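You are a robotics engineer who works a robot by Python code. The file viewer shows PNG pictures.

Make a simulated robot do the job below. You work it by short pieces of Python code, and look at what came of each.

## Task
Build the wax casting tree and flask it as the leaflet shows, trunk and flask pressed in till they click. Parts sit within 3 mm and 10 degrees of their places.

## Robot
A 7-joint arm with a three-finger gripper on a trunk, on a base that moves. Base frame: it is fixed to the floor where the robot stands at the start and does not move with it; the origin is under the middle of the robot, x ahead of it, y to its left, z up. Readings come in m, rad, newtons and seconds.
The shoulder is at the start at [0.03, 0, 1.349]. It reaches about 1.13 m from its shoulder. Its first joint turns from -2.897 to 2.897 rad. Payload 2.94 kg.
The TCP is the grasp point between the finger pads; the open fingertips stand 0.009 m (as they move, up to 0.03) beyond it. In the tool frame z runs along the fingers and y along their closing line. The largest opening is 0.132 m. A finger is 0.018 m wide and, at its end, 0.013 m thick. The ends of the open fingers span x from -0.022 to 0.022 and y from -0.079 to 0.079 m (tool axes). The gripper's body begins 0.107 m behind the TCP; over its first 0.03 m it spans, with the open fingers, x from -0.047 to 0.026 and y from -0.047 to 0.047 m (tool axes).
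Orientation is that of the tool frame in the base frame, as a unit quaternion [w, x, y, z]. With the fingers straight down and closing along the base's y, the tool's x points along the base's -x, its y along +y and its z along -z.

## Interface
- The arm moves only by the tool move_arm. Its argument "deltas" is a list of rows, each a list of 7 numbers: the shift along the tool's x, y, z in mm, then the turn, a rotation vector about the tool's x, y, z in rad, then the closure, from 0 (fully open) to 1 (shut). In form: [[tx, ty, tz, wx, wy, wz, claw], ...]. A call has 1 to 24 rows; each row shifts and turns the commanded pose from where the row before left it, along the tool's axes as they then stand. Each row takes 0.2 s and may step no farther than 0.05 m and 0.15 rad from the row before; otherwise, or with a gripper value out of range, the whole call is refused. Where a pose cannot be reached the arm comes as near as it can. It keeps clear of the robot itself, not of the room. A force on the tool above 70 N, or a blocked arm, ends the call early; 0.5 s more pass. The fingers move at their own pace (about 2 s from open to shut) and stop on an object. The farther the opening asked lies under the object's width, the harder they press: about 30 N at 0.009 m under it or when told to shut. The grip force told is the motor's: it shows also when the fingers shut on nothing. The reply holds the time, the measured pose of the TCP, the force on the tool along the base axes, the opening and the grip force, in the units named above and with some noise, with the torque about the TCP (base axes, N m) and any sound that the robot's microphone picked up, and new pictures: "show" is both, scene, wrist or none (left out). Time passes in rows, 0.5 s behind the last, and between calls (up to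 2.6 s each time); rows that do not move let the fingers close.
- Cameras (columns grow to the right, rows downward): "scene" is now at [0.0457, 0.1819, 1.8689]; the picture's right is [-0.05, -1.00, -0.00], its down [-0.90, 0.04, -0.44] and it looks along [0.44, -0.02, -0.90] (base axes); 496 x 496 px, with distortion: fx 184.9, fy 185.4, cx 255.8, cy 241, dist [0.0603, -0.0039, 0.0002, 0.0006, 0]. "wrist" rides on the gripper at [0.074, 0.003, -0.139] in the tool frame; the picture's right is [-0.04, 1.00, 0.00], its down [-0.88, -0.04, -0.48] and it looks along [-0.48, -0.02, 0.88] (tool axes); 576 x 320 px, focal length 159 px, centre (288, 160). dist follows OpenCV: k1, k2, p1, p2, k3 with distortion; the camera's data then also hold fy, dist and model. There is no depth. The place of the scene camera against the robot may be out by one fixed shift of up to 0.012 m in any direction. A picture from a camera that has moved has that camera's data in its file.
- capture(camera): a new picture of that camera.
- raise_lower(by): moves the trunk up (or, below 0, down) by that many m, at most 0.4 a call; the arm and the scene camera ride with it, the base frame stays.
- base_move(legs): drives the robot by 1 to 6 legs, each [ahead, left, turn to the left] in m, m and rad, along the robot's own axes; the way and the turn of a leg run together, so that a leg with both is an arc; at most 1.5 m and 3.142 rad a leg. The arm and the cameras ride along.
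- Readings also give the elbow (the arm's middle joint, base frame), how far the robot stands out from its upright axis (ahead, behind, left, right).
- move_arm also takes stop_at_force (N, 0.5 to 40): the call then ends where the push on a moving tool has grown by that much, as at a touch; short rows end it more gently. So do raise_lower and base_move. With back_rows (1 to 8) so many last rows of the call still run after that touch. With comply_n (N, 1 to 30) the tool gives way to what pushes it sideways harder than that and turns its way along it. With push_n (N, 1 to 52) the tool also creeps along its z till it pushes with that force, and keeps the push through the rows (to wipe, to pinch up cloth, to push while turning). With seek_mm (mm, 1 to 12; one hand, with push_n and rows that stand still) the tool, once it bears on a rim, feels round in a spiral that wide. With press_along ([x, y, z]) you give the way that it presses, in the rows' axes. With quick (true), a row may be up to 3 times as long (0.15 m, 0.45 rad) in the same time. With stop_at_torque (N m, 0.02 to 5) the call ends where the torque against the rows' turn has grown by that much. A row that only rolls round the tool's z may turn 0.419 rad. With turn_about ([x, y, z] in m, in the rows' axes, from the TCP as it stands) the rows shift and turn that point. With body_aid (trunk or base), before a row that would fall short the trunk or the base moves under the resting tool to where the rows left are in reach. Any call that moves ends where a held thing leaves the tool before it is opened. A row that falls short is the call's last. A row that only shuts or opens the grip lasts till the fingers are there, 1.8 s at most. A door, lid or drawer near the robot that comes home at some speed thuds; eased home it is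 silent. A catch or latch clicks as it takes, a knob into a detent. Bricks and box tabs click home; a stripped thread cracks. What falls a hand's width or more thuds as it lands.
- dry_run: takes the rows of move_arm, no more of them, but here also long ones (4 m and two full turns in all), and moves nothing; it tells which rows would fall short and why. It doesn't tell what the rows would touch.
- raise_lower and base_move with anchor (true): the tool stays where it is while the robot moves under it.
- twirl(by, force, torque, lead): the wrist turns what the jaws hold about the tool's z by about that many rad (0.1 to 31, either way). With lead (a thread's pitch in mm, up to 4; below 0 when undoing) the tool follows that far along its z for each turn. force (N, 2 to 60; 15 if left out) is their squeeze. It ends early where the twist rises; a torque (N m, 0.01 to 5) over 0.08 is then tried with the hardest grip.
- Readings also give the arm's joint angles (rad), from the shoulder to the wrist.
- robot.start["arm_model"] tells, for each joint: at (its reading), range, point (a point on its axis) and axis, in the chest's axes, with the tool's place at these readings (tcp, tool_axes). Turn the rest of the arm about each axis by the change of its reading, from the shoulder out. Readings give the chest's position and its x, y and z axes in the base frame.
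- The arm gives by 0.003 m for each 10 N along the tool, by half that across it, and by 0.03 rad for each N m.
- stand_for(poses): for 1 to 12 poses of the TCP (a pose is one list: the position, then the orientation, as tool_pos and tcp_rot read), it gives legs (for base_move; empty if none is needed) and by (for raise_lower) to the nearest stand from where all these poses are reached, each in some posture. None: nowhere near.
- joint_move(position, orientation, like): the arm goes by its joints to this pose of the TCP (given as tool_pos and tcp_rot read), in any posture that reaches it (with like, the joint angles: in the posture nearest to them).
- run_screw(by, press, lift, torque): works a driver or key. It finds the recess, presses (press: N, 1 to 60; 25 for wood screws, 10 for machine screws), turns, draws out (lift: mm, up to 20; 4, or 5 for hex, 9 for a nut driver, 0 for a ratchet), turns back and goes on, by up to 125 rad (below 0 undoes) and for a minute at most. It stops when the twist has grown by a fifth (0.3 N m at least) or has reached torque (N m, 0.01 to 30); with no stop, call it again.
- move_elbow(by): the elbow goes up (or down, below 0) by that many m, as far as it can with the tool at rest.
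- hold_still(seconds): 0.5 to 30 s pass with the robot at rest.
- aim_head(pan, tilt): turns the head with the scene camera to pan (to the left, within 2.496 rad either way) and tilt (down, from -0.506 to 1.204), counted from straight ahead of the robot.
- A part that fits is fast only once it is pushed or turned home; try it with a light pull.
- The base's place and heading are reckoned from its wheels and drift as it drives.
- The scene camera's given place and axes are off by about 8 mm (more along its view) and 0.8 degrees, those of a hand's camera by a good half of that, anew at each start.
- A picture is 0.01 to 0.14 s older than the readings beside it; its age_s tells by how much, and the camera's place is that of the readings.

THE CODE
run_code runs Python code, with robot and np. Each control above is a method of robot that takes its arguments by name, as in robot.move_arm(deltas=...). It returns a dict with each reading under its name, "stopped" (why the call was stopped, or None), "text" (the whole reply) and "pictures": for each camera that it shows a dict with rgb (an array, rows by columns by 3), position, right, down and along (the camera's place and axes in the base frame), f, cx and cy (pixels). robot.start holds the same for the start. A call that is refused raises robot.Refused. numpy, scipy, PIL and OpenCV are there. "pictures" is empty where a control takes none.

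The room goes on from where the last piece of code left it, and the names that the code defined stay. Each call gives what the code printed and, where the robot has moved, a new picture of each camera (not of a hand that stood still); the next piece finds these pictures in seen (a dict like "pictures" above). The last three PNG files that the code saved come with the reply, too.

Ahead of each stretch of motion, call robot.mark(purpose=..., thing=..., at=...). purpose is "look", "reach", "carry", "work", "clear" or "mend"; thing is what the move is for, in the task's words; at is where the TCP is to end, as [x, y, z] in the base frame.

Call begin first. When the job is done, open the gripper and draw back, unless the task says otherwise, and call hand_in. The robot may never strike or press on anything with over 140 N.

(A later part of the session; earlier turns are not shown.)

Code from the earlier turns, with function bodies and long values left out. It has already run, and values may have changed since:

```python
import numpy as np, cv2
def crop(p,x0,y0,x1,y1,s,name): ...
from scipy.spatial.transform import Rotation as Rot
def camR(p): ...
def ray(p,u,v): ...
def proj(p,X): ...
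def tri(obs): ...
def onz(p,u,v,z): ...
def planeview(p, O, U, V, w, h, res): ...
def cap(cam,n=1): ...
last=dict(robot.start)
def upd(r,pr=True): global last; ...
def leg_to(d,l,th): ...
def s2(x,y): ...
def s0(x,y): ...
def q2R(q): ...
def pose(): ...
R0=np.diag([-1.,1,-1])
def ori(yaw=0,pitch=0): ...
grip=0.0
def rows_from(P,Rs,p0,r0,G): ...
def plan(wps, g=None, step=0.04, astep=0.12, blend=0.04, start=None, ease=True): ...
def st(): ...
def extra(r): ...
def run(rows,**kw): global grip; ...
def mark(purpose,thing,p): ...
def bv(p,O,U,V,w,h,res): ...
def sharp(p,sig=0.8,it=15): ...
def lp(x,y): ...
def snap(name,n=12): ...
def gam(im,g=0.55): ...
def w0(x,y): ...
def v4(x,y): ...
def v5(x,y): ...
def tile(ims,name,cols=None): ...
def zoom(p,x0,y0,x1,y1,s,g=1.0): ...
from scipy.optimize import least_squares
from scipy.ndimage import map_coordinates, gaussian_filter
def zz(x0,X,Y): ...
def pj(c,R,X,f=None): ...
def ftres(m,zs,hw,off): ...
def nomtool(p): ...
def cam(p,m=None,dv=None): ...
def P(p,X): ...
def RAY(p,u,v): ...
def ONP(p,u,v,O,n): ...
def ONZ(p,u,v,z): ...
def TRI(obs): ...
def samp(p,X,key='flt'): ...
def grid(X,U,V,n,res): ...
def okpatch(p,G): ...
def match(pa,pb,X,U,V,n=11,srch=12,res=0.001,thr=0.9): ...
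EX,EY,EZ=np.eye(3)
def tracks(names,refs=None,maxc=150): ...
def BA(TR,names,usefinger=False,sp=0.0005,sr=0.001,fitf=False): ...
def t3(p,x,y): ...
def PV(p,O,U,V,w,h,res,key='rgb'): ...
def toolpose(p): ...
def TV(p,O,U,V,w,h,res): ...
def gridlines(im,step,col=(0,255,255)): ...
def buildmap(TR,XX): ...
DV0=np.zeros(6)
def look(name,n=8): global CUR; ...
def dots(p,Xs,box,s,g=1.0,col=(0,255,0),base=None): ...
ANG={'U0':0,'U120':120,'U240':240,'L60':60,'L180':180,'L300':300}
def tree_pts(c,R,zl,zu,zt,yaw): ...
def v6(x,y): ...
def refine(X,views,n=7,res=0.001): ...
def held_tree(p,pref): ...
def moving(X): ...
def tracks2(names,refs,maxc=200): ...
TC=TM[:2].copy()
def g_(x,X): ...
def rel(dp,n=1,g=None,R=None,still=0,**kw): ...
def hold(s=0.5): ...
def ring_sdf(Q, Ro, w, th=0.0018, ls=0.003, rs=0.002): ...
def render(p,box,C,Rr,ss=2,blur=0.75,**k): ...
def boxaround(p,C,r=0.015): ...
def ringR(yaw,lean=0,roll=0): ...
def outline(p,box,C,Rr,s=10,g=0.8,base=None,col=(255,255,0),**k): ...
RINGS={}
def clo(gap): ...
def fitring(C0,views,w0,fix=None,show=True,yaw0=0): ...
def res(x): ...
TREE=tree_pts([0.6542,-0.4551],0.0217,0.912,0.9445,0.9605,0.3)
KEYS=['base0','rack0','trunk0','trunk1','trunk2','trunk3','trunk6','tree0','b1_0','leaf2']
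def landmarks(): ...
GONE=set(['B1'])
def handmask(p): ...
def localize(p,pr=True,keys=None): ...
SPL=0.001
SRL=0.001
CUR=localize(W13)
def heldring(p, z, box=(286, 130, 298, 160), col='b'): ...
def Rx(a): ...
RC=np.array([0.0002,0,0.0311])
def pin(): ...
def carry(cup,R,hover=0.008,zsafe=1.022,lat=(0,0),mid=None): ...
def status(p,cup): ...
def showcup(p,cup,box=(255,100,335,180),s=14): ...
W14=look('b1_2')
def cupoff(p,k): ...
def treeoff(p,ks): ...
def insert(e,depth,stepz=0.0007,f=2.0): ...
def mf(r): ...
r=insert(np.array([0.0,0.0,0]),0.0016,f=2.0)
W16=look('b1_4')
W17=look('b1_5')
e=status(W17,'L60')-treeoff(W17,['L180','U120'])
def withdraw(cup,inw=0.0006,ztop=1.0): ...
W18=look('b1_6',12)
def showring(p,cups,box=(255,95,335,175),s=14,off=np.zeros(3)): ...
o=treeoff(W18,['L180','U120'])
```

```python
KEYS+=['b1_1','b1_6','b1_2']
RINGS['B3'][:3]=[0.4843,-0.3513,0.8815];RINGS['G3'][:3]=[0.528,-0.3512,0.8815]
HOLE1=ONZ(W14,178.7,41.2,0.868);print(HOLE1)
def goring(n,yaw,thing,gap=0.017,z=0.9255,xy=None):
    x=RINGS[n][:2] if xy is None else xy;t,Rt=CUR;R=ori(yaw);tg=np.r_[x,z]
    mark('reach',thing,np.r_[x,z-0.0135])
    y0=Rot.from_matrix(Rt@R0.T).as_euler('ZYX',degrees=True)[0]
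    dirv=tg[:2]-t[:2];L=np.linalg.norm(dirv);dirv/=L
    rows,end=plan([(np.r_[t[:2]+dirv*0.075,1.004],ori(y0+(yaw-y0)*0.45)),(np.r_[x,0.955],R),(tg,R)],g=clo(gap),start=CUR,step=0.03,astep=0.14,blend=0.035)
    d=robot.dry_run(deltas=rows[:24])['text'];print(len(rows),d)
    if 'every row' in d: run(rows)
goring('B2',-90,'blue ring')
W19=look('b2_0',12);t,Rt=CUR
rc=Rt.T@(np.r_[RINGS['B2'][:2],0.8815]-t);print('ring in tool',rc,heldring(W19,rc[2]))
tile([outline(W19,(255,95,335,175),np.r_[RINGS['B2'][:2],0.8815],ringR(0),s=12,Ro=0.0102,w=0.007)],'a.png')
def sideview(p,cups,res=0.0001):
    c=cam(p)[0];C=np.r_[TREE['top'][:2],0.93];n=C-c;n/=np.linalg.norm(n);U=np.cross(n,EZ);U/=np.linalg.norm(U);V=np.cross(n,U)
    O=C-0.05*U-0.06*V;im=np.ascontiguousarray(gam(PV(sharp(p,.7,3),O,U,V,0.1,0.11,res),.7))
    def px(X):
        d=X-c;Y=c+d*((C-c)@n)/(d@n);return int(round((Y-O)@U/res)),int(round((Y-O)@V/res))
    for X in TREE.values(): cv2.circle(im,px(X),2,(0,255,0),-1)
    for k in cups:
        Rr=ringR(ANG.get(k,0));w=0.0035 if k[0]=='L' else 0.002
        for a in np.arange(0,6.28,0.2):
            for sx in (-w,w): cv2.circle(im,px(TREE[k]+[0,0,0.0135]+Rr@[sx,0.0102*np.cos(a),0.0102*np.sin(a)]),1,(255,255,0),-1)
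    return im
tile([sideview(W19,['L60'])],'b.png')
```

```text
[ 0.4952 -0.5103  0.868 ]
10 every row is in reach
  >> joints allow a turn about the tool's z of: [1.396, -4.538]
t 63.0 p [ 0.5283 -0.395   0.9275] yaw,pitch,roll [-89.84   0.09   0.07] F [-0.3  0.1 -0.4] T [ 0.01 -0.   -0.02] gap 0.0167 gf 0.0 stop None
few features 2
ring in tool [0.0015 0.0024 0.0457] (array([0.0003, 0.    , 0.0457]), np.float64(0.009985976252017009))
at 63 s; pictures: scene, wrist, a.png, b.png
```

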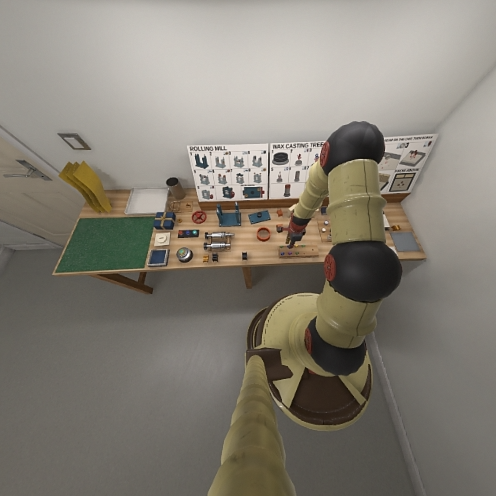

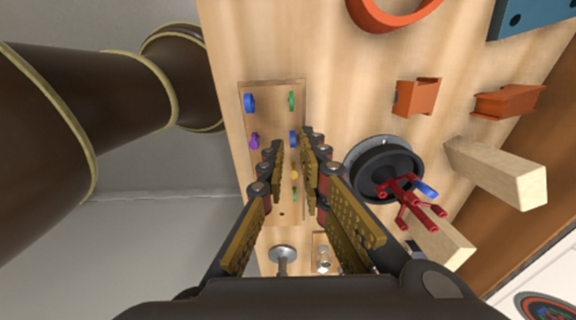

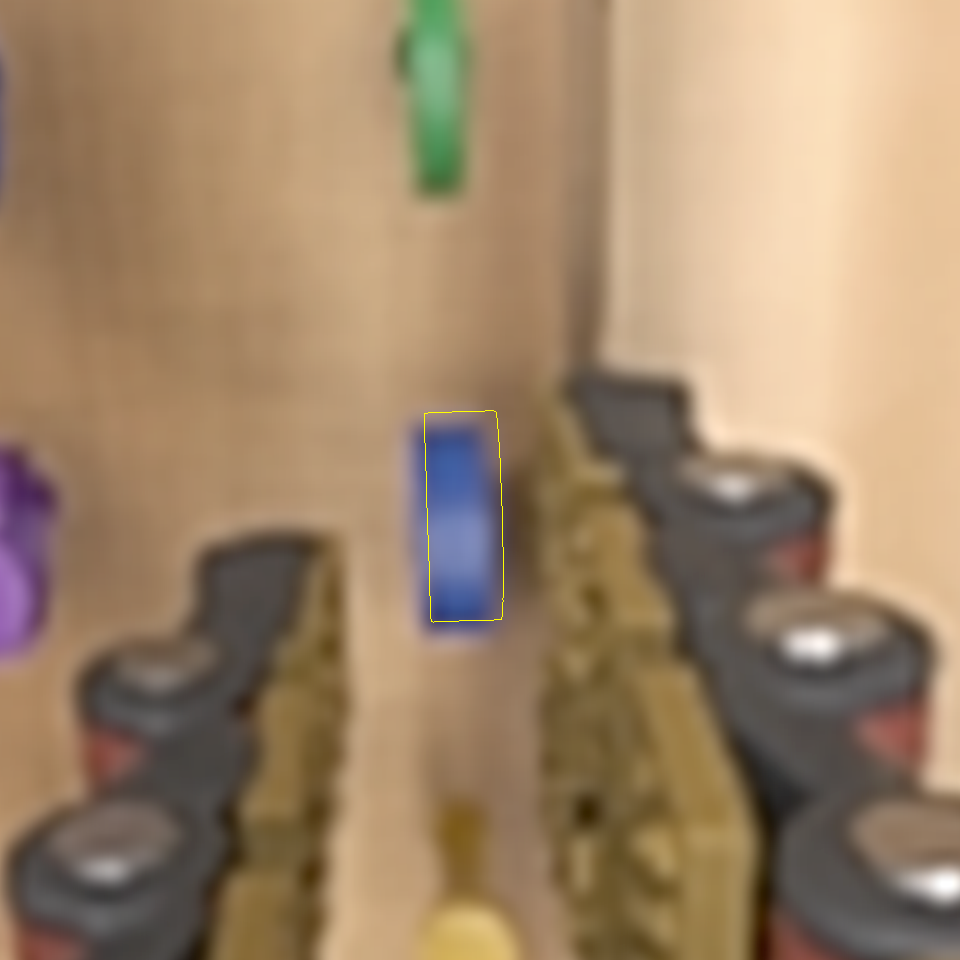

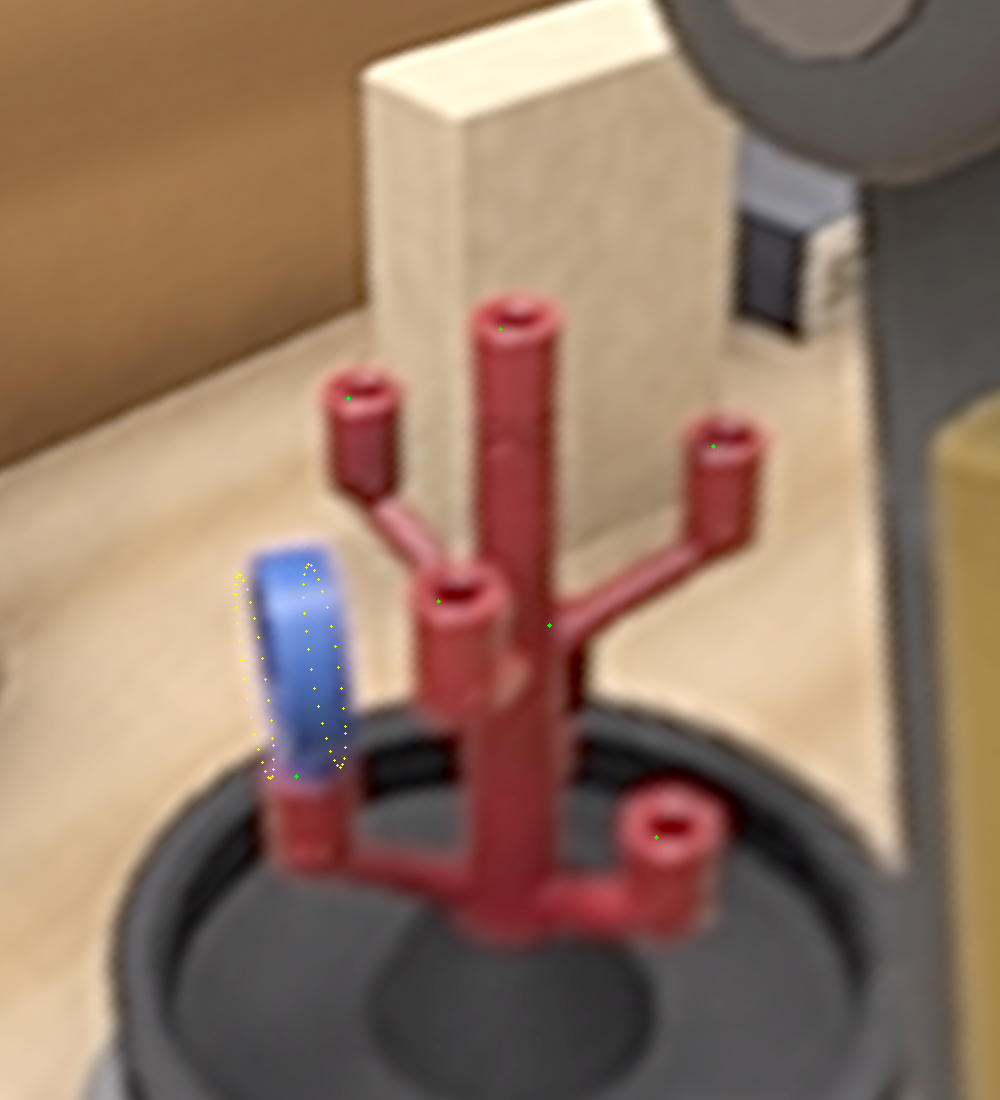

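```python
from scipy.ndimage import shift as ndshift
def ringuv(p,C,w,yaw=0):
    b=boxaround(p,C,0.016);b=(b[0]-2,b[1],b[2]+2,b[3])
    if b[0]<1 or b[1]<1 or b[2]>575 or b[3]>275: return None
    a=p['flt'][b[1]:b[3],b[0]:b[2]]
    ch=((a[...,2]-a[...,0]) if w>0.005 else (a[...,1]-a[...,0]))/(a.sum(2)+100)
    lo=np.median(ch);hi=np.percentile(ch,96)
    if hi-lo<0.08: return None
    al=np.clip((ch-lo-0.2*(hi-lo))/(0.6*(hi-lo)),0,1)
    m=render(p,b,C,ringR(yaw),blur=0.6,Ro=0.0102,w=w,rs=0.0025)
    s=least_squares(lambda d:(ndshift(m,(d[1]-10,d[0]-10),order=1)-al).ravel(),[10.2,10.2],diff_step=0.01)
    if 2*s.cost>0.3*(m*m).sum(): return None
    return P(p,C)[0]+s.x-10
def cupvisible(p,k):
    u=P(p,TREE[k])[0]
    if not(6<u[0]<570 and 6<u[1]<314) or handmask(p)[int(u[1]),int(u[0])]: return False
    c=cam(p)[0];d=c-TREE[k];d/=np.linalg.norm(d);Q=TREE[k]+np.linspace(0.007,0.07,60)[:,None]*d
    for j,X in TREE.items():
        if j==k: continue
        lo=0.89 if j=='top' else X[2]-0.016;hi=X[2]+(0.026 if j in FILLED else 0.002)
        if ((np.linalg.norm(Q[:,:2]-X[:2],axis=1)<(0.011 if j in FILLED else 0.0075))&(Q[:,2]>lo)&(Q[:,2]<hi)).any(): return False
    return True
def cupuv(p,k):
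    X=TREE[k];res=0.0001;a=samp(p,grid(X,EX,EY,90,res));a=a[...,0]+a[...,1]
    ax=np.arange(-45,46)*res;r=np.hypot(ax[None],ax[:,None]);an=((r>0.0028)&(r<0.0042))*1.;di=(r<0.0018)*1.
    K=(an/an.sum()-di/di.sum()).astype(np.float32)
    b=samp(p,grid(X,EX,EY,90,res));red=np.clip((b[...,0]-b[...,1])/(b[...,0]+20)*3,0,1);a=a*red
    sc=cv2.matchTemplate(a,K,cv2.TM_CCORR)*np.clip(cv2.matchTemplate(red,((r<0.004)/(r<0.004).sum()).astype(np.float32),cv2.TM_CCORR),0,1)**4
    j,i=np.unravel_index(sc.argmax(),sc.shape)
    return P(p,X+np.array([i-45,j-45,0])*res)[0]
def holeuv(p,X):
    u=P(p,X)[0]
    if not(8<u[0]<568 and 8<u[1]<312) or handmask(p)[int(u[1]),int(u[0])]: return None
    a=samp(p,grid(X,EX,EY,60,0.0001))[...,0];a=gaussian_filter(a,10);j,i=np.unravel_index(a[20:-20,20:-20].argmin(),(81,81))
    if a[j+20,i+20]>0.72*np.median(a) or min(i,j)==0 or max(i,j)==80: return None
    return P(p,X+np.array([i-40,j-40,0])*0.0001)[0]
FILLED={'L60'}
def localize2(p):
    Xs,uv=[list(a) for a in p.get('obs',([],[]))];nm=['f']*len(Xs)
    for n,x in RINGS.items():
        if n in GONE: X=np.r_[x[:2],0.868];u=holeuv(p,X) if n not in HELD else None
        else: X=np.r_[x[:2],0.8815];u=ringuv(p,X,0.007 if n[0]=='B' else 0.004)
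        if u is not None: Xs.append(X);uv.append(u);nm.append(n)
    X=np.r_[TC,0.868];u=holeuv(p,X)
    if u is not None: Xs.append(X);uv.append(u);nm.append('TH')
    for k in TREE:
        if k not in FILLED and cupvisible(p,k): Xs.append(TREE[k]);uv.append(cupuv(p,k));nm.append(k)
    Xs=np.array(Xs);uv=np.array(uv)
    def res(d):
        o=((pj(*cam(p,None,d),Xs)-uv)/0.3).ravel();o=np.sign(o)*np.sqrt(4*np.log1p(o*o/4))
        return np.r_[o,(d[:3]-DV0[:3])/SPL,(d[3:]-DV0[3:])/SRL]
    s=least_squares(res,p['dv'],x_scale=0.001);p['dv']=s.x
    t,Rt=toolpose(p);e=Rot.from_matrix(Rt@R0.T).as_euler('ZYX',degrees=True)
    print(' loc2',{n:np.round(r,1).tolist() for n,r in zip(nm,pj(*cam(p),Xs)-uv) if n!='f'},'dv',np.round(s.x*1000,1),'-> TCP',t,np.round([e[0],-e[1],e[2]],2))
    return t,Rt
HELD=set()
TREE=tree_pts([0.6541,-0.4554],0.0217,0.912,0.9445,0.9605,0.3)
CUR=localize2(W19)
def ringseen(p,n):
    X=np.r_[RINGS[n][:2],0.8815];u=ringuv(p,X,0.007 if n[0]=='B' else 0.004);Y=ONZ(p,*u,0.8815);t,Rt=toolpose(p)
    print(' ring seen at',Y,'in tool',Rt.T@(Y-t));return Y
Y=ringseen(W19,'B2')
```

```text
loc2 {'B2': [-0.2, -0.2], 'B3': [0.4, -0.3], 'G1': [0.3, -0.4], 'G3': [-0.0, 0.1], 'TH': [0.3, 0.0], 'top': [-0.2, 0.2], 'U0': [0.1, 0.1], 'U120': [0.1, 0.2], 'U240': [-0.1, 0.0], 'L180': [-0.2, -0.2]} dv [ 1.1  0.5 -1.3  0.3 -0.5 -0.5] -> TCP [ 0.5272 -0.3941  0.9259] [-89.73  -0.01   0.02]
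 ring seen at [ 0.5288 -0.3933  0.8815] in tool [0.0008 0.0015 0.0444]
at 63 s; pictures: none, as the robot has not moved
```

```python
def look2(name,n=8):
    global CUR
    p=look(name,n);CUR=localize2(p);return p
def grab(n,Y,yaw,w,dz=0.0305,sq=0.004):
    global RC
    tg=np.r_[Y[:2],0.8815+dz]
    rows,end=plan([(tg,ori(yaw))],g=clo(w+0.007),start=CUR,step=0.006)
    rows+=[[0,0,0,0,0,0,clo(w+0.007)]]+[[0,0,0,0,0,0,clo(w-sq)]]*2
    run(rows);GONE.add(n);HELD.add(n)
    p=look2(n+'_g',12);t,Rt=CUR
    rc=Rt.T@(np.r_[Y[:2],0.8815]-t);h,ro=heldring(p,rc[2],col='b' if n[0]=='B' else 'g');print('ring in tool',rc,h,ro)
    RC=np.array([h[0],0,rc[2]]);HELD.discard(n)
    tile([outline(p,(265,110,325,170),t+Rt@RC,Rt@ringR(90)@Rx(180),s=14,Ro=0.0102,w=w)],'a.png');return p,rc
W20,rc=grab('B2',Y,-90,0.007)
```

```text
>> mean force: [-0.29, -0.01, 0.26]
  >> joints allow a turn about the tool's z of: [1.396, -4.538]
t 65.4 p [ 0.5291 -0.3924  0.913 ] yaw,pitch,roll [-90.16   0.14  -0.19] F [-0.4  0.6  0.5] T [ 0.02 -0.01 -0.03] gap 0.0074 gf 21.5 stop None
few features 2
 loc2 {'B3': [0.2, -0.3], 'G1': [0.3, -0.3], 'G2': [0.2, -0.6], 'G3': [-0.3, 0.2], 'TH': [0.3, 0.2], 'top': [-0.1, 0.2], 'U0': [0.4, 0.1], 'U120': [-0.2, 0.1], 'L180': [-0.3, -0.1]} dv [ 1.2  0.2 -1.   0.1 -0.7 -0.2] -> TCP [ 0.5307 -0.3923  0.9116] [-90.24   0.09  -0.17]
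ring in tool [-0.0009 -0.0018  0.0301] [-0.0011  0.      0.0301] 0.009954093486701109
at 65 s; pictures: scene, wrist, a.png
```

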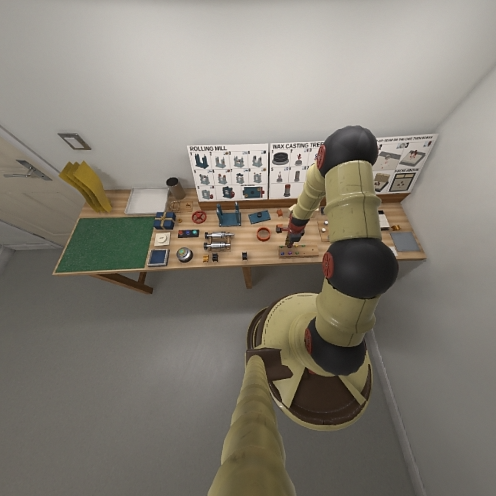

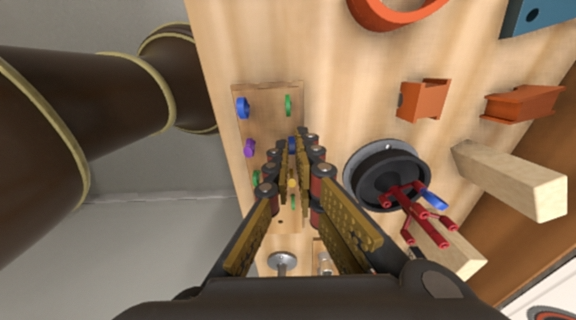

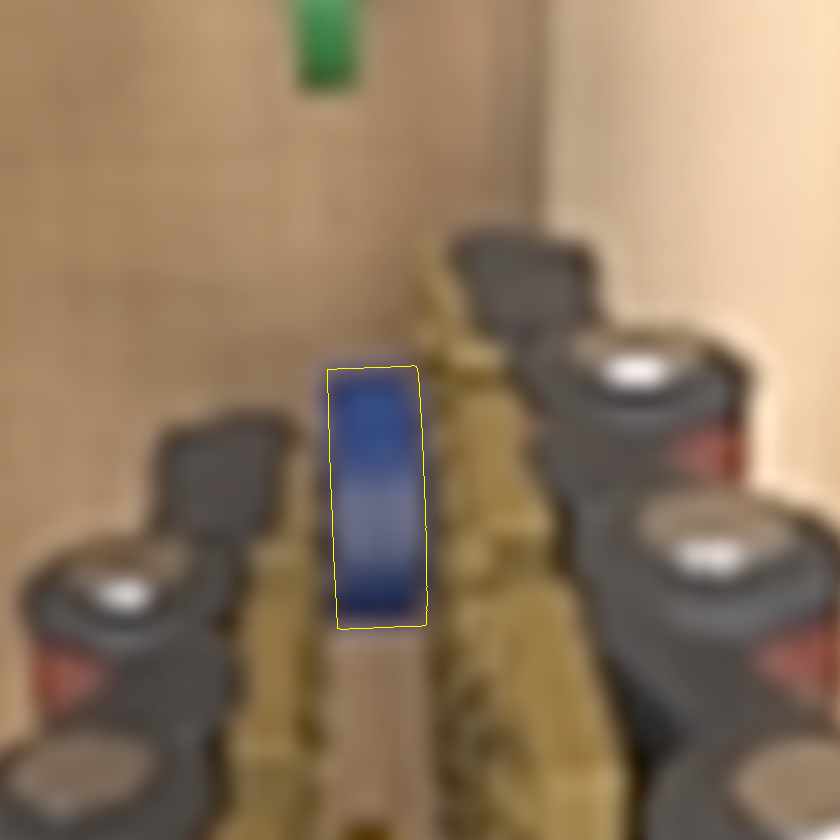

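```python
R=ori(-149.7)@Rx(8)
mark('carry','blue ring',TREE['L300']+[0,0,-0.003]-R@pin())
carry('L300',R,hover=0.007,lat=(-0.001,0))
W21=look2('b2_2');e=status(W21,'L300');t,Rt=CUR
im=showcup(W21,'L300');tile([outline(W21,(255,100,335,180),t+Rt@RC,Rt@ringR(90)@Rx(180),s=14,base=im,Ro=0.0102,w=0.007)],'a.png')
```

```text
17 every row is in reach
  >> joints allow a turn about the tool's z of: [0.698, -5.236]
t 70.0 p [ 0.6686 -0.4795  0.9686] yaw,pitch,roll [-149.7    -0.37   -7.87] F [ 0.1 -0.6 -0.7] T [0.   0.01 0.  ] gap 0.0074 gf 25.5 stop None
 loc n 15 med px 0.11 dv [ 1.5  0.6 -1.   0.  -0.2  0.9] -> TCP [ 0.6692 -0.4804  0.9685] [-149.58   -0.43   -7.82]
 loc2 {'U0': [0.4, -0.1], 'U120': [0.0, -0.2], 'L300': [-0.5, 2.8]} dv [ 1.6  0.5 -1.1 -0.2 -0.   0.6] -> TCP [ 0.6693 -0.4804  0.9683] [-149.6    -0.42   -7.81]
 pin - cup (mm) [ 0.21 -0.87  7.19] knuckle clearance 10.0
at 70 s; pictures: scene, wrist, a.png
```

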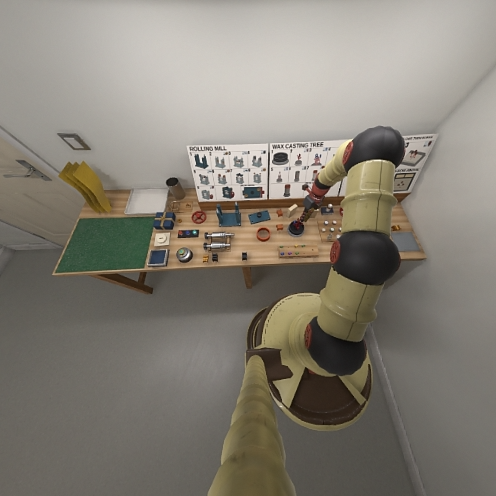

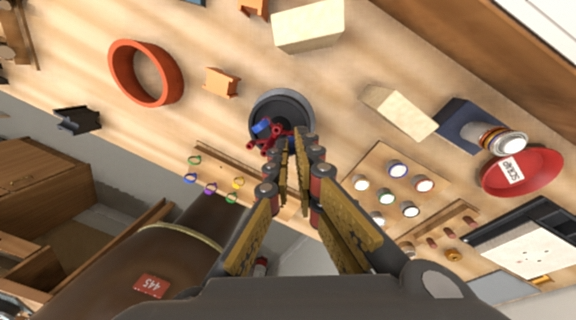

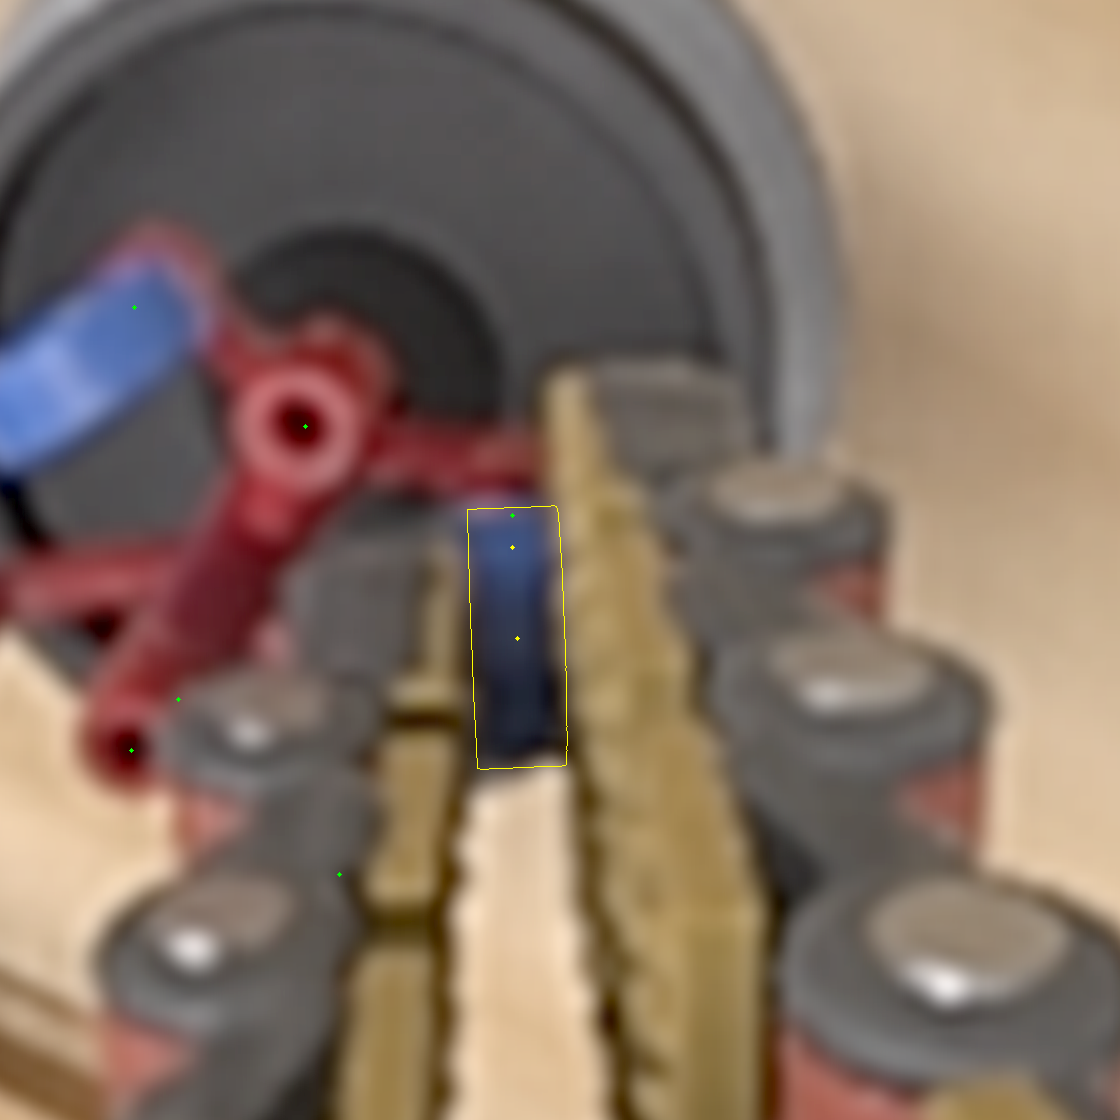

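```python
_cv=cupvisible
def cupvisible(p,k): return k!=TARGET and _cv(p,k)
def err(name,cup,refs,base=None):
    p=look2(name);e=status(p,cup)
    if refs: e=e-treeoff(p,refs)
    elif base is not None: e=e-base
    print(' => error mm',np.round(e*1000,2));return p,e
def showheld(p,cup,w,s=12):
    t,Rt=toolpose(p);im=showcup(p,cup,s=s)
    return outline(p,(255,100,335,180),t+Rt@RC,Rt@ringR(90)@Rx(180),s=s,base=im,Ro=0.0102,w=w)
TARGET='L300';KEYS+=['b2_0','b2_2']
e=status(W21,'L300')-treeoff(W21,['U0'])
rel(np.r_[-e[:2],0.004-e[2]],2)
p,e=err('b2_3','L300',['U0'])
if np.linalg.norm(e[:2])<0.0012:
    r=insert(e*0.85,e[2]+0.0026,f=2.2)
    if 'mean force' in r: mf(r)
    p,e=err('b2_4','L300',['U0'])
tile([showheld(p,'L300',0.007)],'a.png')
```

```text
pin - cup (mm) [ 0.21 -0.87  7.19] knuckle clearance 10.0
 tree offsets [[-0.3, 0.3]]
  >> joints allow a turn about the tool's z of: [0.698, -5.236]
t 70.9 p [ 0.6658 -0.4788  0.9651] yaw,pitch,roll [-149.7    -0.37   -7.87] F [-0.3  0.8 -0.7] T [-0.02  0.03  0.01] gap 0.0074 gf 25.7 stop None
 loc n 27 med px 0.06 dv [ 2.9  0.1 -1.4 -1.6 -0.8 -0.3] -> TCP [ 0.6693 -0.4791  0.9643] [-149.59   -0.34   -7.91]
 loc2 {'U0': [0.4, -0.0], 'U120': [0.0, -0.1]} dv [ 3.   0.1 -1.4 -1.5 -0.6 -0.4] -> TCP [ 0.6693 -0.4791  0.9643] [-149.59   -0.33   -7.93]
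 pin - cup (mm) [0.08 0.49 3.14] knuckle clearance 6.2
 tree offsets [[-0.2, 0.3]]
 => error mm [0.28 0.19 3.14]
  >> joints allow a turn about the tool's z of: [0.698, -5.236]
  >> stopped in row 7: the force on the tool changed by as much as was asked; the commanded pose now lies on the row's line, as far along as the tool got
t 72.7 p [ 0.6672 -0.4795  0.9641] yaw,pitch,roll [-149.7    -0.37   -7.87] F [-0.7  0.   0. ] T [-0.01 -0.01  0.04] gap 0.0074 gf 26.2 stop stopped in row 7: the force on the tool changed by as much as was asked; the commanded pose now lies on the row's line, as far along as the tool got
 loc n 28 med px 0.07 dv [ 1.8  0.8 -1.8 -1.1 -0.2 -0.8] -> TCP [ 0.669  -0.4796  0.9628] [-149.58   -0.41   -7.86]
 loc2 {'U0': [0.5, -0.1], 'U120': [0.0, -0.2]} dv [ 1.8  0.8 -1.8 -1.   0.  -0.9] -> TCP [ 0.6691 -0.4796  0.9628] [-149.58   -0.4    -7.87]
 pin - cup (mm) [-0.09 -0.    1.69] knuckle clearance 5.3
 tree offsets [[-0.3, 0.4]]
 => error mm [ 0.21 -0.4   1.69]
at 73 s; pictures: scene, wrist, a.png
```

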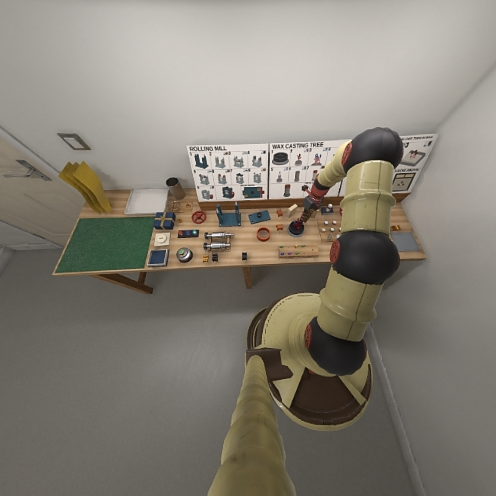

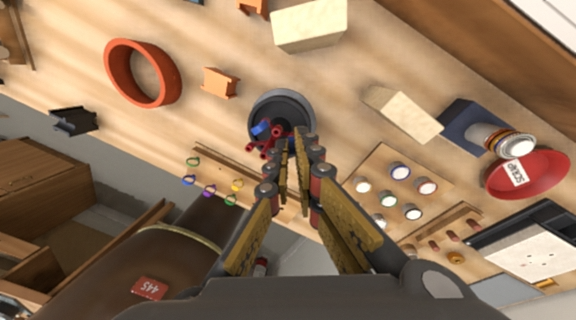

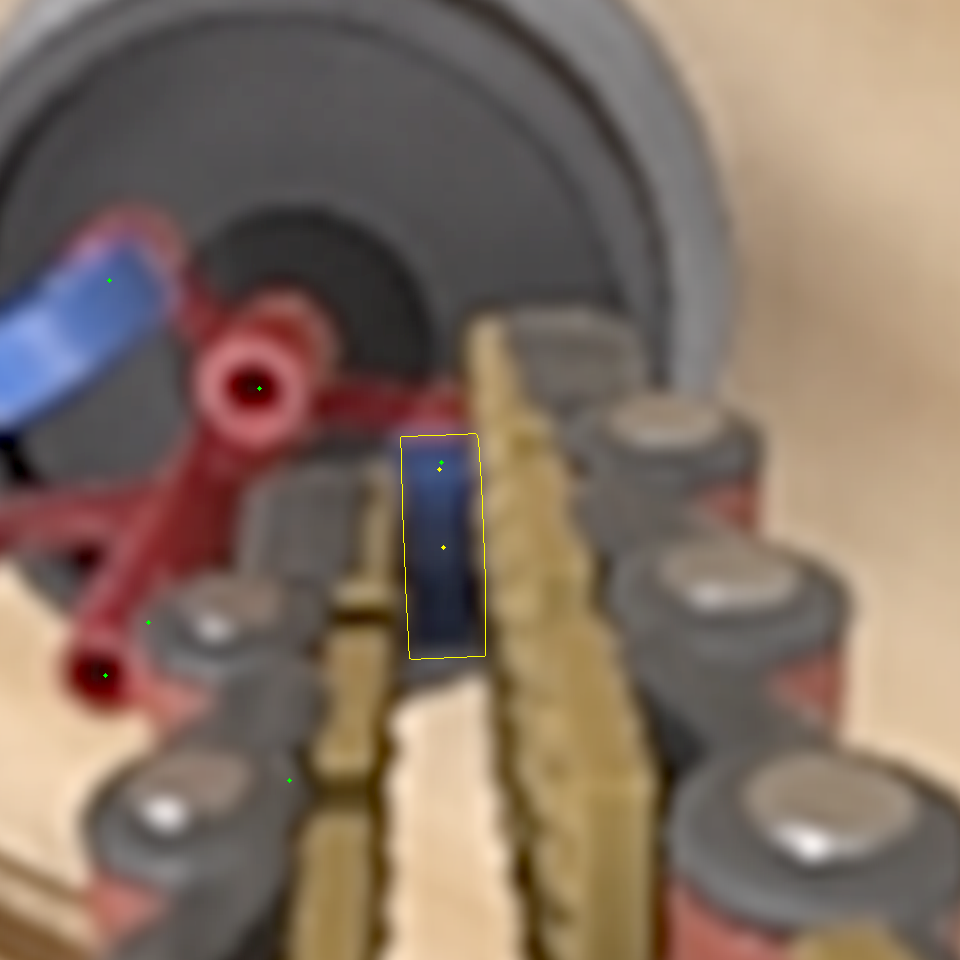

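```python
r=rel([0.0,0.0006,-0.002],3,still=4);mf(r)
p,e=err('b2_4','L300',['U0'])
tile([showheld(p,'L300',0.007)],'a.png')
```

```text
>> mean force: [-0.36, -2.5, 3.11]
  >> joints allow a turn about the tool's z of: [0.698, -5.236]
t 74.2 p [ 0.6666 -0.4791  0.9631] yaw,pitch,roll [-149.53   -0.18   -7.97] F [-0.9 -2.3  1.5] T [-0.11  0.08 -0.01] gap 0.0069 gf 25.8 stop None
 mean F bench [-1.11 -2.27  3.11] tool [-2.08  0.96 -3.29]
 loc n 28 med px 0.06 dv [ 2.1  0.  -0.3 -0.4 -0.2  0.2] -> TCP [ 0.6694 -0.4794  0.9619] [-149.53   -0.23   -7.78]
 loc2 {'U0': [0.5, -0.0], 'U120': [0.0, 0.0]} dv [ 2.2 -0.  -0.3 -0.2 -0.1  0.1] -> TCP [ 0.6695 -0.4795  0.9619] [-149.53   -0.23   -7.79]
 pin - cup (mm) [ 0.2  -0.05  0.74] knuckle clearance 4.9
 tree offsets [[-0.3, 0.5]]
 => error mm [ 0.5  -0.55  0.74]
at 74 s; pictures: scene, wrist, a.png
```

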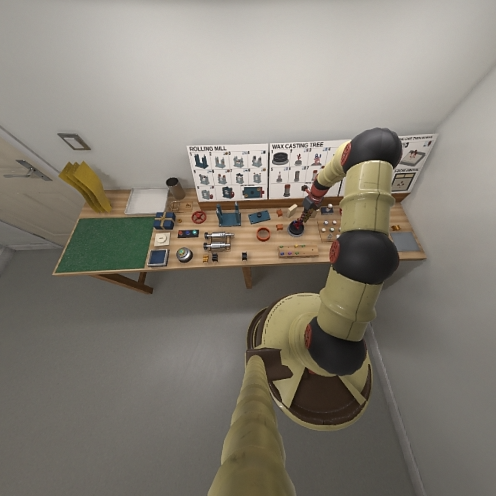

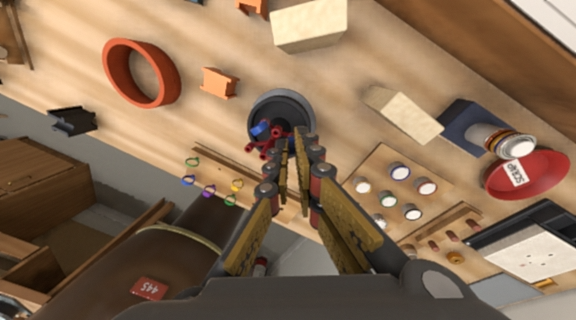

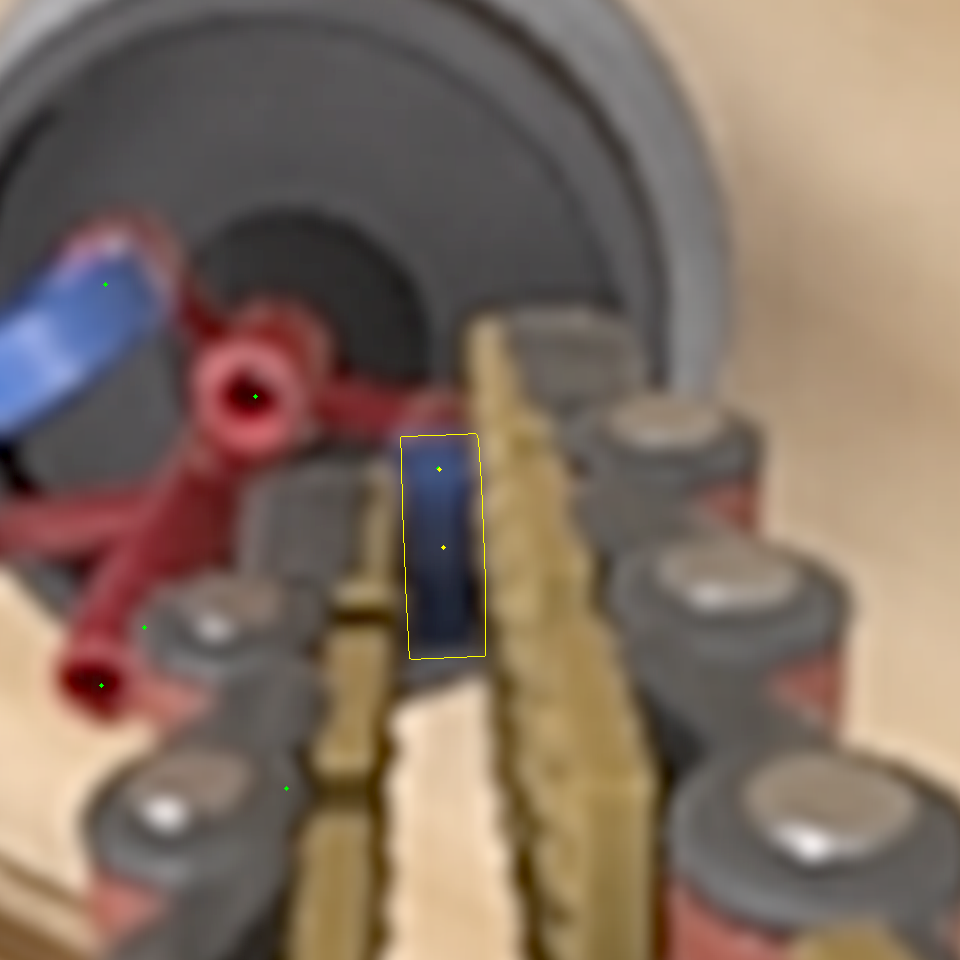

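```python
r=rel([-0.0003,-0.00065,-0.0003],1,still=4);f_=mf(r)
p,e=err('b2_4','L300',['U0'])
```

```text
>> mean force: [-0.25, -2.47, 0.39]
  >> joints allow a turn about the tool's z of: [0.698, -5.236]
t 75.3 p [ 0.6681 -0.4785  0.9614] yaw,pitch,roll [-149.54   -0.23   -7.82] F [-0.2 -2.2  0.1] T [-0.15  0.04  0.  ] gap 0.0069 gf 24.9 stop None
 mean F bench [-0.99 -2.28  0.39] tool [-2.01  1.39 -0.59]
 loc n 27 med px 0.08 dv [ 1.9  0.2 -1.1 -1.1 -0.7  0.7] -> TCP [ 0.6697 -0.4797  0.9603] [-149.58   -0.23   -7.8 ]
 loc2 {'U0': [0.4, 0.1], 'U120': [-0.1, -0.2]} dv [ 1.9  0.2 -1.1 -1.  -0.5  0.6] -> TCP [ 0.6697 -0.4798  0.9603] [-149.59   -0.22   -7.81]
 pin - cup (mm) [ 0.48 -0.28 -0.83] knuckle clearance 4.3
 tree offsets [[-0.1, 0.3]]
 => error mm [ 0.58 -0.58 -0.83]
at 75 s; pictures: scene, wrist
```

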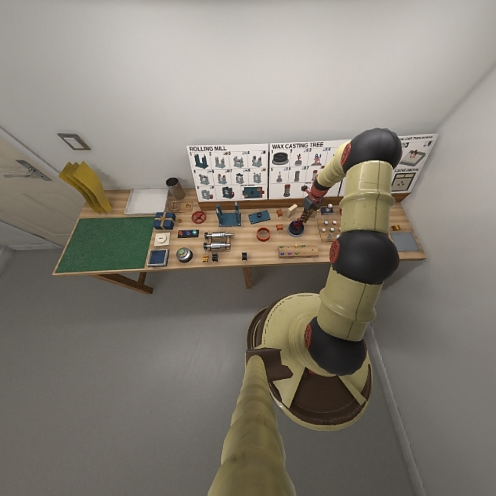

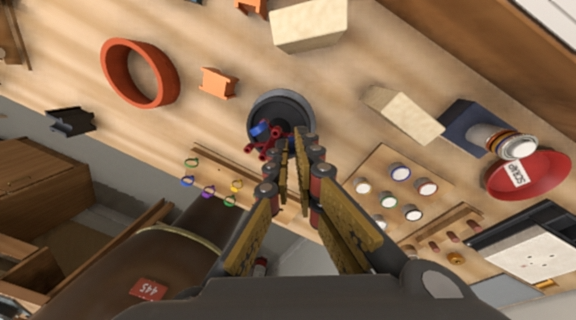

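```python
r=insert(np.array([0.00025,0.0006,0]),0.002,f=3)
if 'mean force' in r: mf(r)
p,e=err('b2_4','L300',['U0'])
tile([showheld(p,'L300',0.007)],'a.png')
```

```text
>> mean force: [0.47, -0.67, -0.28]
  >> joints allow a turn about the tool's z of: [0.698, -5.236]
t 76.5 p [ 0.668  -0.4799  0.9607] yaw,pitch,roll [-149.54   -0.28   -7.92] F [ 0.5 -0.9 -0.6] T [-0.05  0.03 -0.04] gap 0.0069 gf 26.0 stop None
 mean F bench [ 0.24 -0.78 -0.28] tool [-0.19  0.83  0.17]
 loc n 27 med px 0.06 dv [ 2.2  1.1 -1.6 -0.2 -0.3  0.7] -> TCP [ 0.6694 -0.4797  0.9592] [-149.59   -0.36   -7.84]
 loc2 {'U0': [0.4, -0.1], 'U120': [-0.0, -0.1]} dv [ 2.3  1.  -1.7 -0.2  0.   0.6] -> TCP [ 0.6694 -0.4797  0.9592] [-149.6    -0.35   -7.85]
 pin - cup (mm) [ 0.24 -0.17 -1.96] knuckle clearance 3.6
 tree offsets [[-0.3, 0.3]]
 => error mm [ 0.54 -0.47 -1.96]
at 77 s; pictures: scene, wrist, a.png
```

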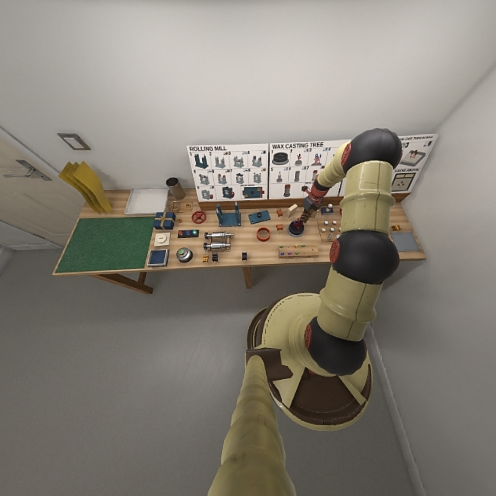

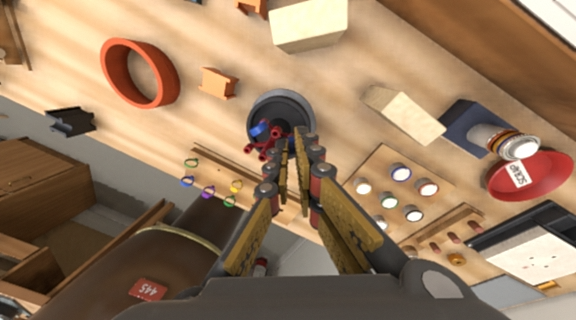

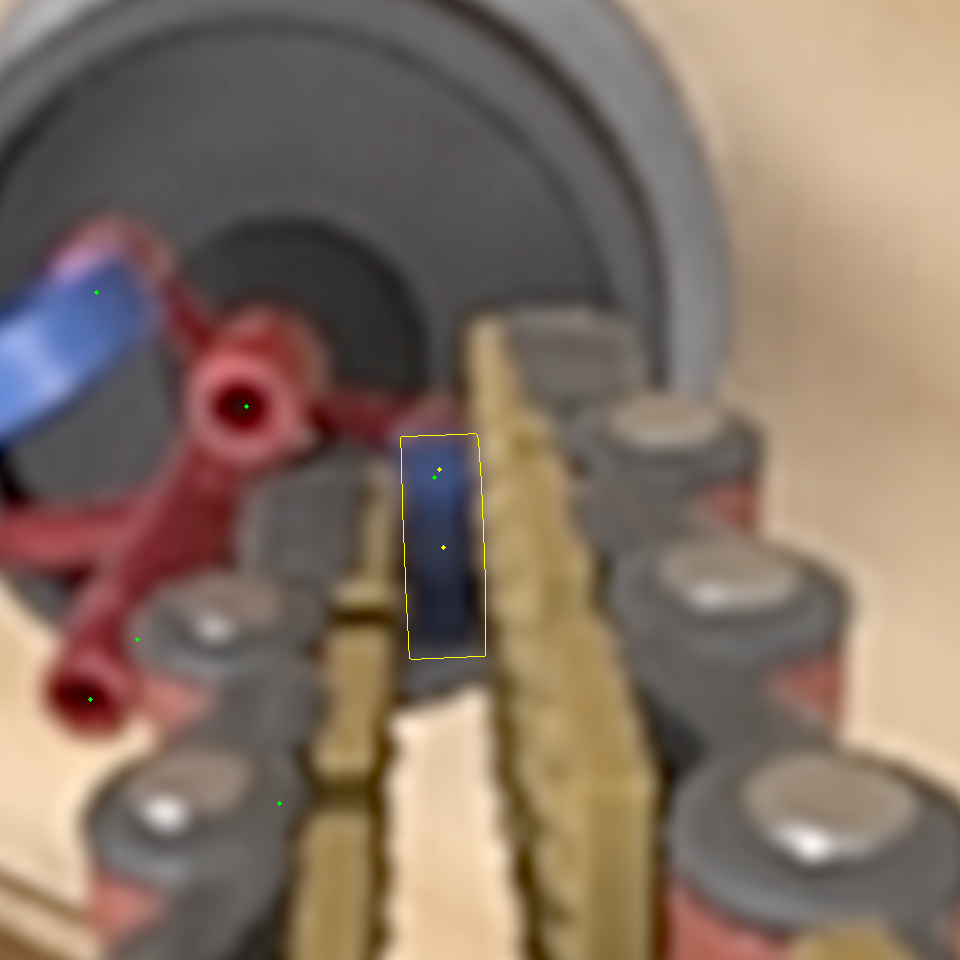

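```python
r=insert(np.zeros(3),0.0013,f=2.2)
mark('clear','blue ring',CUR[0]+[0,0,0.04])
r=run([[0,0,0,0,0,0,clo(0.011)]]*2);f_=mf(r)
p5,e=err('b2_5','L300',['U0'])
i1=showheld(p5,'L300',0.007,10)
if last['finger_gap']>0.0095 and np.linalg.norm(f_)<1.5:
    withdraw('L300',inw=0.0005);FILLED.add('L300')
    p=look2('b2_6',12);tile([i1,showring(p,['L300','L60'],s=10)],'a.png')
else: tile([i1],'a.png')
```

```text
>> joints allow a turn about the tool's z of: [0.698, -5.236]
  >> stopped in row 2: the force on the tool changed by as much as was asked; the commanded pose now lies on the row's line, as far along as the tool got
t 77.4 p [ 0.6681 -0.4799  0.9603] yaw,pitch,roll [-149.53   -0.13   -7.86] F [-0.5 -1.5  1. ] T [-0.08  0.06 -0.02] gap 0.0069 gf 25.7 stop stopped in row 2: the force on the tool changed by as much as was asked; the commanded pose now lies on the row's line, as far along as the tool got
  >> mean force: [-0.27, -0.66, 0.22]
  >> joints allow a turn about the tool's z of: [0.698, -5.236]
t 78.2 p [ 0.6681 -0.4792  0.9601] yaw,pitch,roll [-149.53   -0.13   -7.86] F [-0.2  0.3 -0.1] T [ 0.01  0.02 -0.02] gap 0.0103 gf 0.1 stop None
 mean F bench [-0.46 -0.55  0.22] tool [-0.67  0.21 -0.25]
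 loc n 23 med px 0.05 dv [ 2.2  1.  -0.9 -0.2 -0.4 -0.3] -> TCP [ 0.6698 -0.4784  0.9588] [-149.55   -0.13   -7.81]
 loc2 {'U0': [0.4, 0.2], 'U120': [-0.0, 0.1]} dv [ 2.2  0.9 -0.9  0.1 -0.5 -0.4] -> TCP [ 0.6698 -0.4785  0.9589] [-149.56   -0.15   -7.82]
 pin - cup (mm) [ 0.43  0.92 -2.28] knuckle clearance 1.5
 tree offsets [[-0.1, 0.4]]
 => error mm [ 0.53  0.52 -2.28]
  >> joints allow a turn about the tool's z of: [0.698, -5.236]
t 80.1 p [ 0.6684 -0.4825  1.0016] yaw,pitch,roll [-149.53   -0.13   -7.86] F [-0.1  0.3 -0.9] T [-0.01 -0.02  0.01] gap 0.0103 gf 0.2 stop None
 loc n 25 med px 0.09 dv [ 1.2  0.7 -2.2  0.  -0.9  1. ] -> TCP [ 0.67   -0.4829  0.9997] [-149.58   -0.26   -7.82]
 loc2 {'top': [0.3, -0.2], 'U0': [0.3, -0.3], 'U120': [-0.2, 0.0]} dv [ 1.3  0.7 -2.2  0.  -0.6  0.7] -> TCP [ 0.6702 -0.4829  0.9997] [-149.6    -0.25   -7.83]
at 80 s; pictures: scene, wrist, a.png
```

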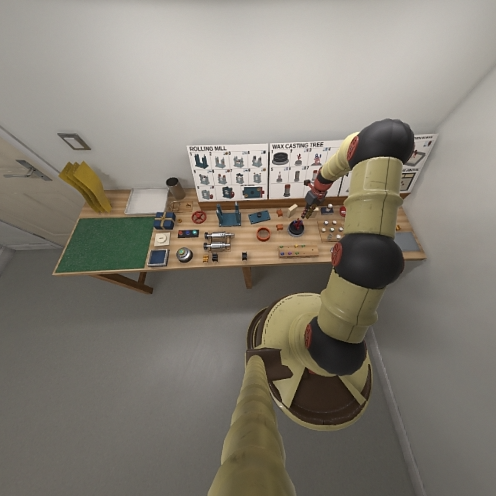

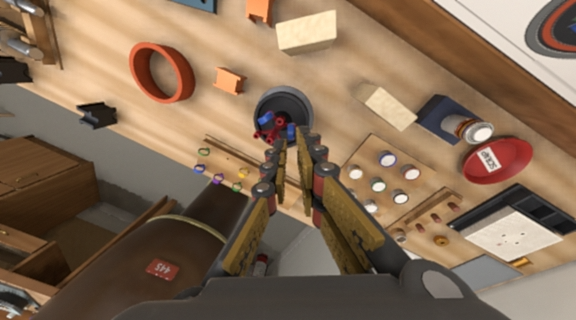

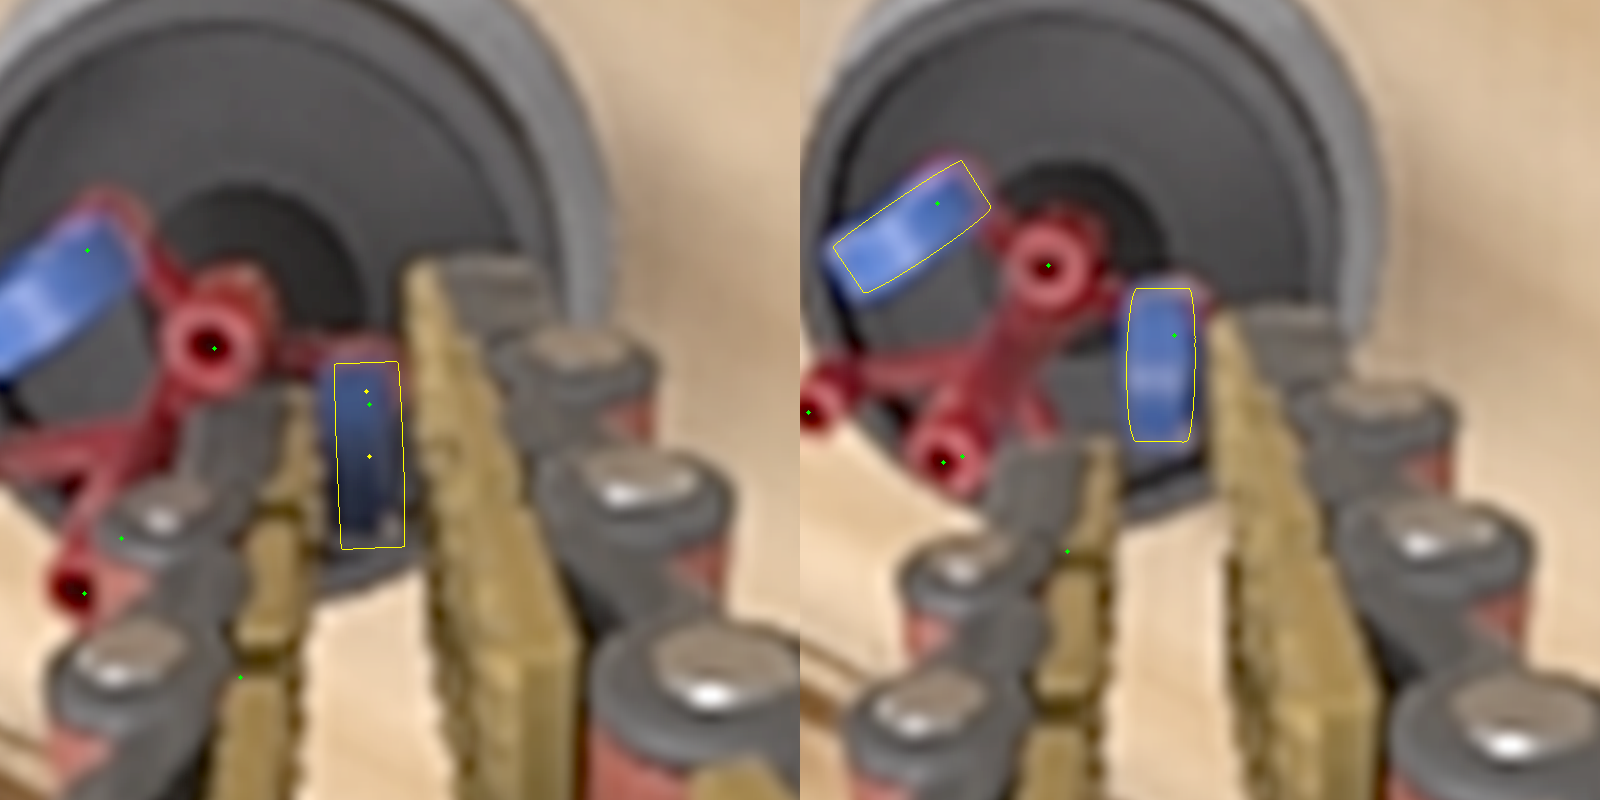

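```python
TARGET=None;KEYS+=['b2_6']
x=RINGS['B3'][:2];t,Rt=CUR;R=ori(90);tg=np.r_[x,0.9265]
mark('reach','blue ring',np.r_[x,0.912])
dirv=tg[:2]-t[:2];dirv/=np.linalg.norm(dirv)
rows,end=plan([(np.r_[t[:2]+dirv*0.1,1.006],ori(-30)),(np.r_[x,0.96],R),(tg,R)],g=clo(0.017),start=CUR,step=0.02,astep=0.26,blend=0.03)
d=robot.dry_run(deltas=rows)['text'];print(len(rows),d)
if 'every row' in d:
    run(rows,quick=True)
    W22=look2('b3_0',12);Y=ringseen(W22,'B3')
    tile([outline(W22,(255,95,335,175),Y,ringR(0),s=12,Ro=0.0102,w=0.007)],'a.png')
    tile([sideview(W22,['L60','L300'])],'b.png')
```

```text
19 every row is in reach
  >> joints allow a turn about the tool's z of: [4.538, -1.396]
t 84.9 p [ 0.4834 -0.3505  0.9286] yaw,pitch,roll [89.84 -0.    0.  ] F [ 0.4 -0.3  0.1] T [ 0.01  0.04 -0.02] gap 0.0163 gf 0.1 stop None
 loc n 13 med px 0.29 dv [ 1.8 -0.6  1.   0.  -0.6 -1. ] -> TCP [ 0.4844 -0.3502  0.9293] [89.8  -0.13 -0.03]
 loc2 {'B2': [0.2, -0.5], 'B3': [0.0, -0.6], 'G2': [-0.4, 0.3], 'G3': [0.8, -1.2], 'U120': [2.9, -0.2], 'L180': [2.5, 0.1]} dv [ 1.4 -0.8  0.4  1.2 -2.2 -1.3] -> TCP [ 0.484  -0.3504  0.9287] [89.78 -0.07 -0.12]
 ring seen at [ 0.4843 -0.3505  0.8815] in tool [ 0.0001 -0.0003  0.0472]
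at 85 s; pictures: scene, wrist, a.png, b.png
```

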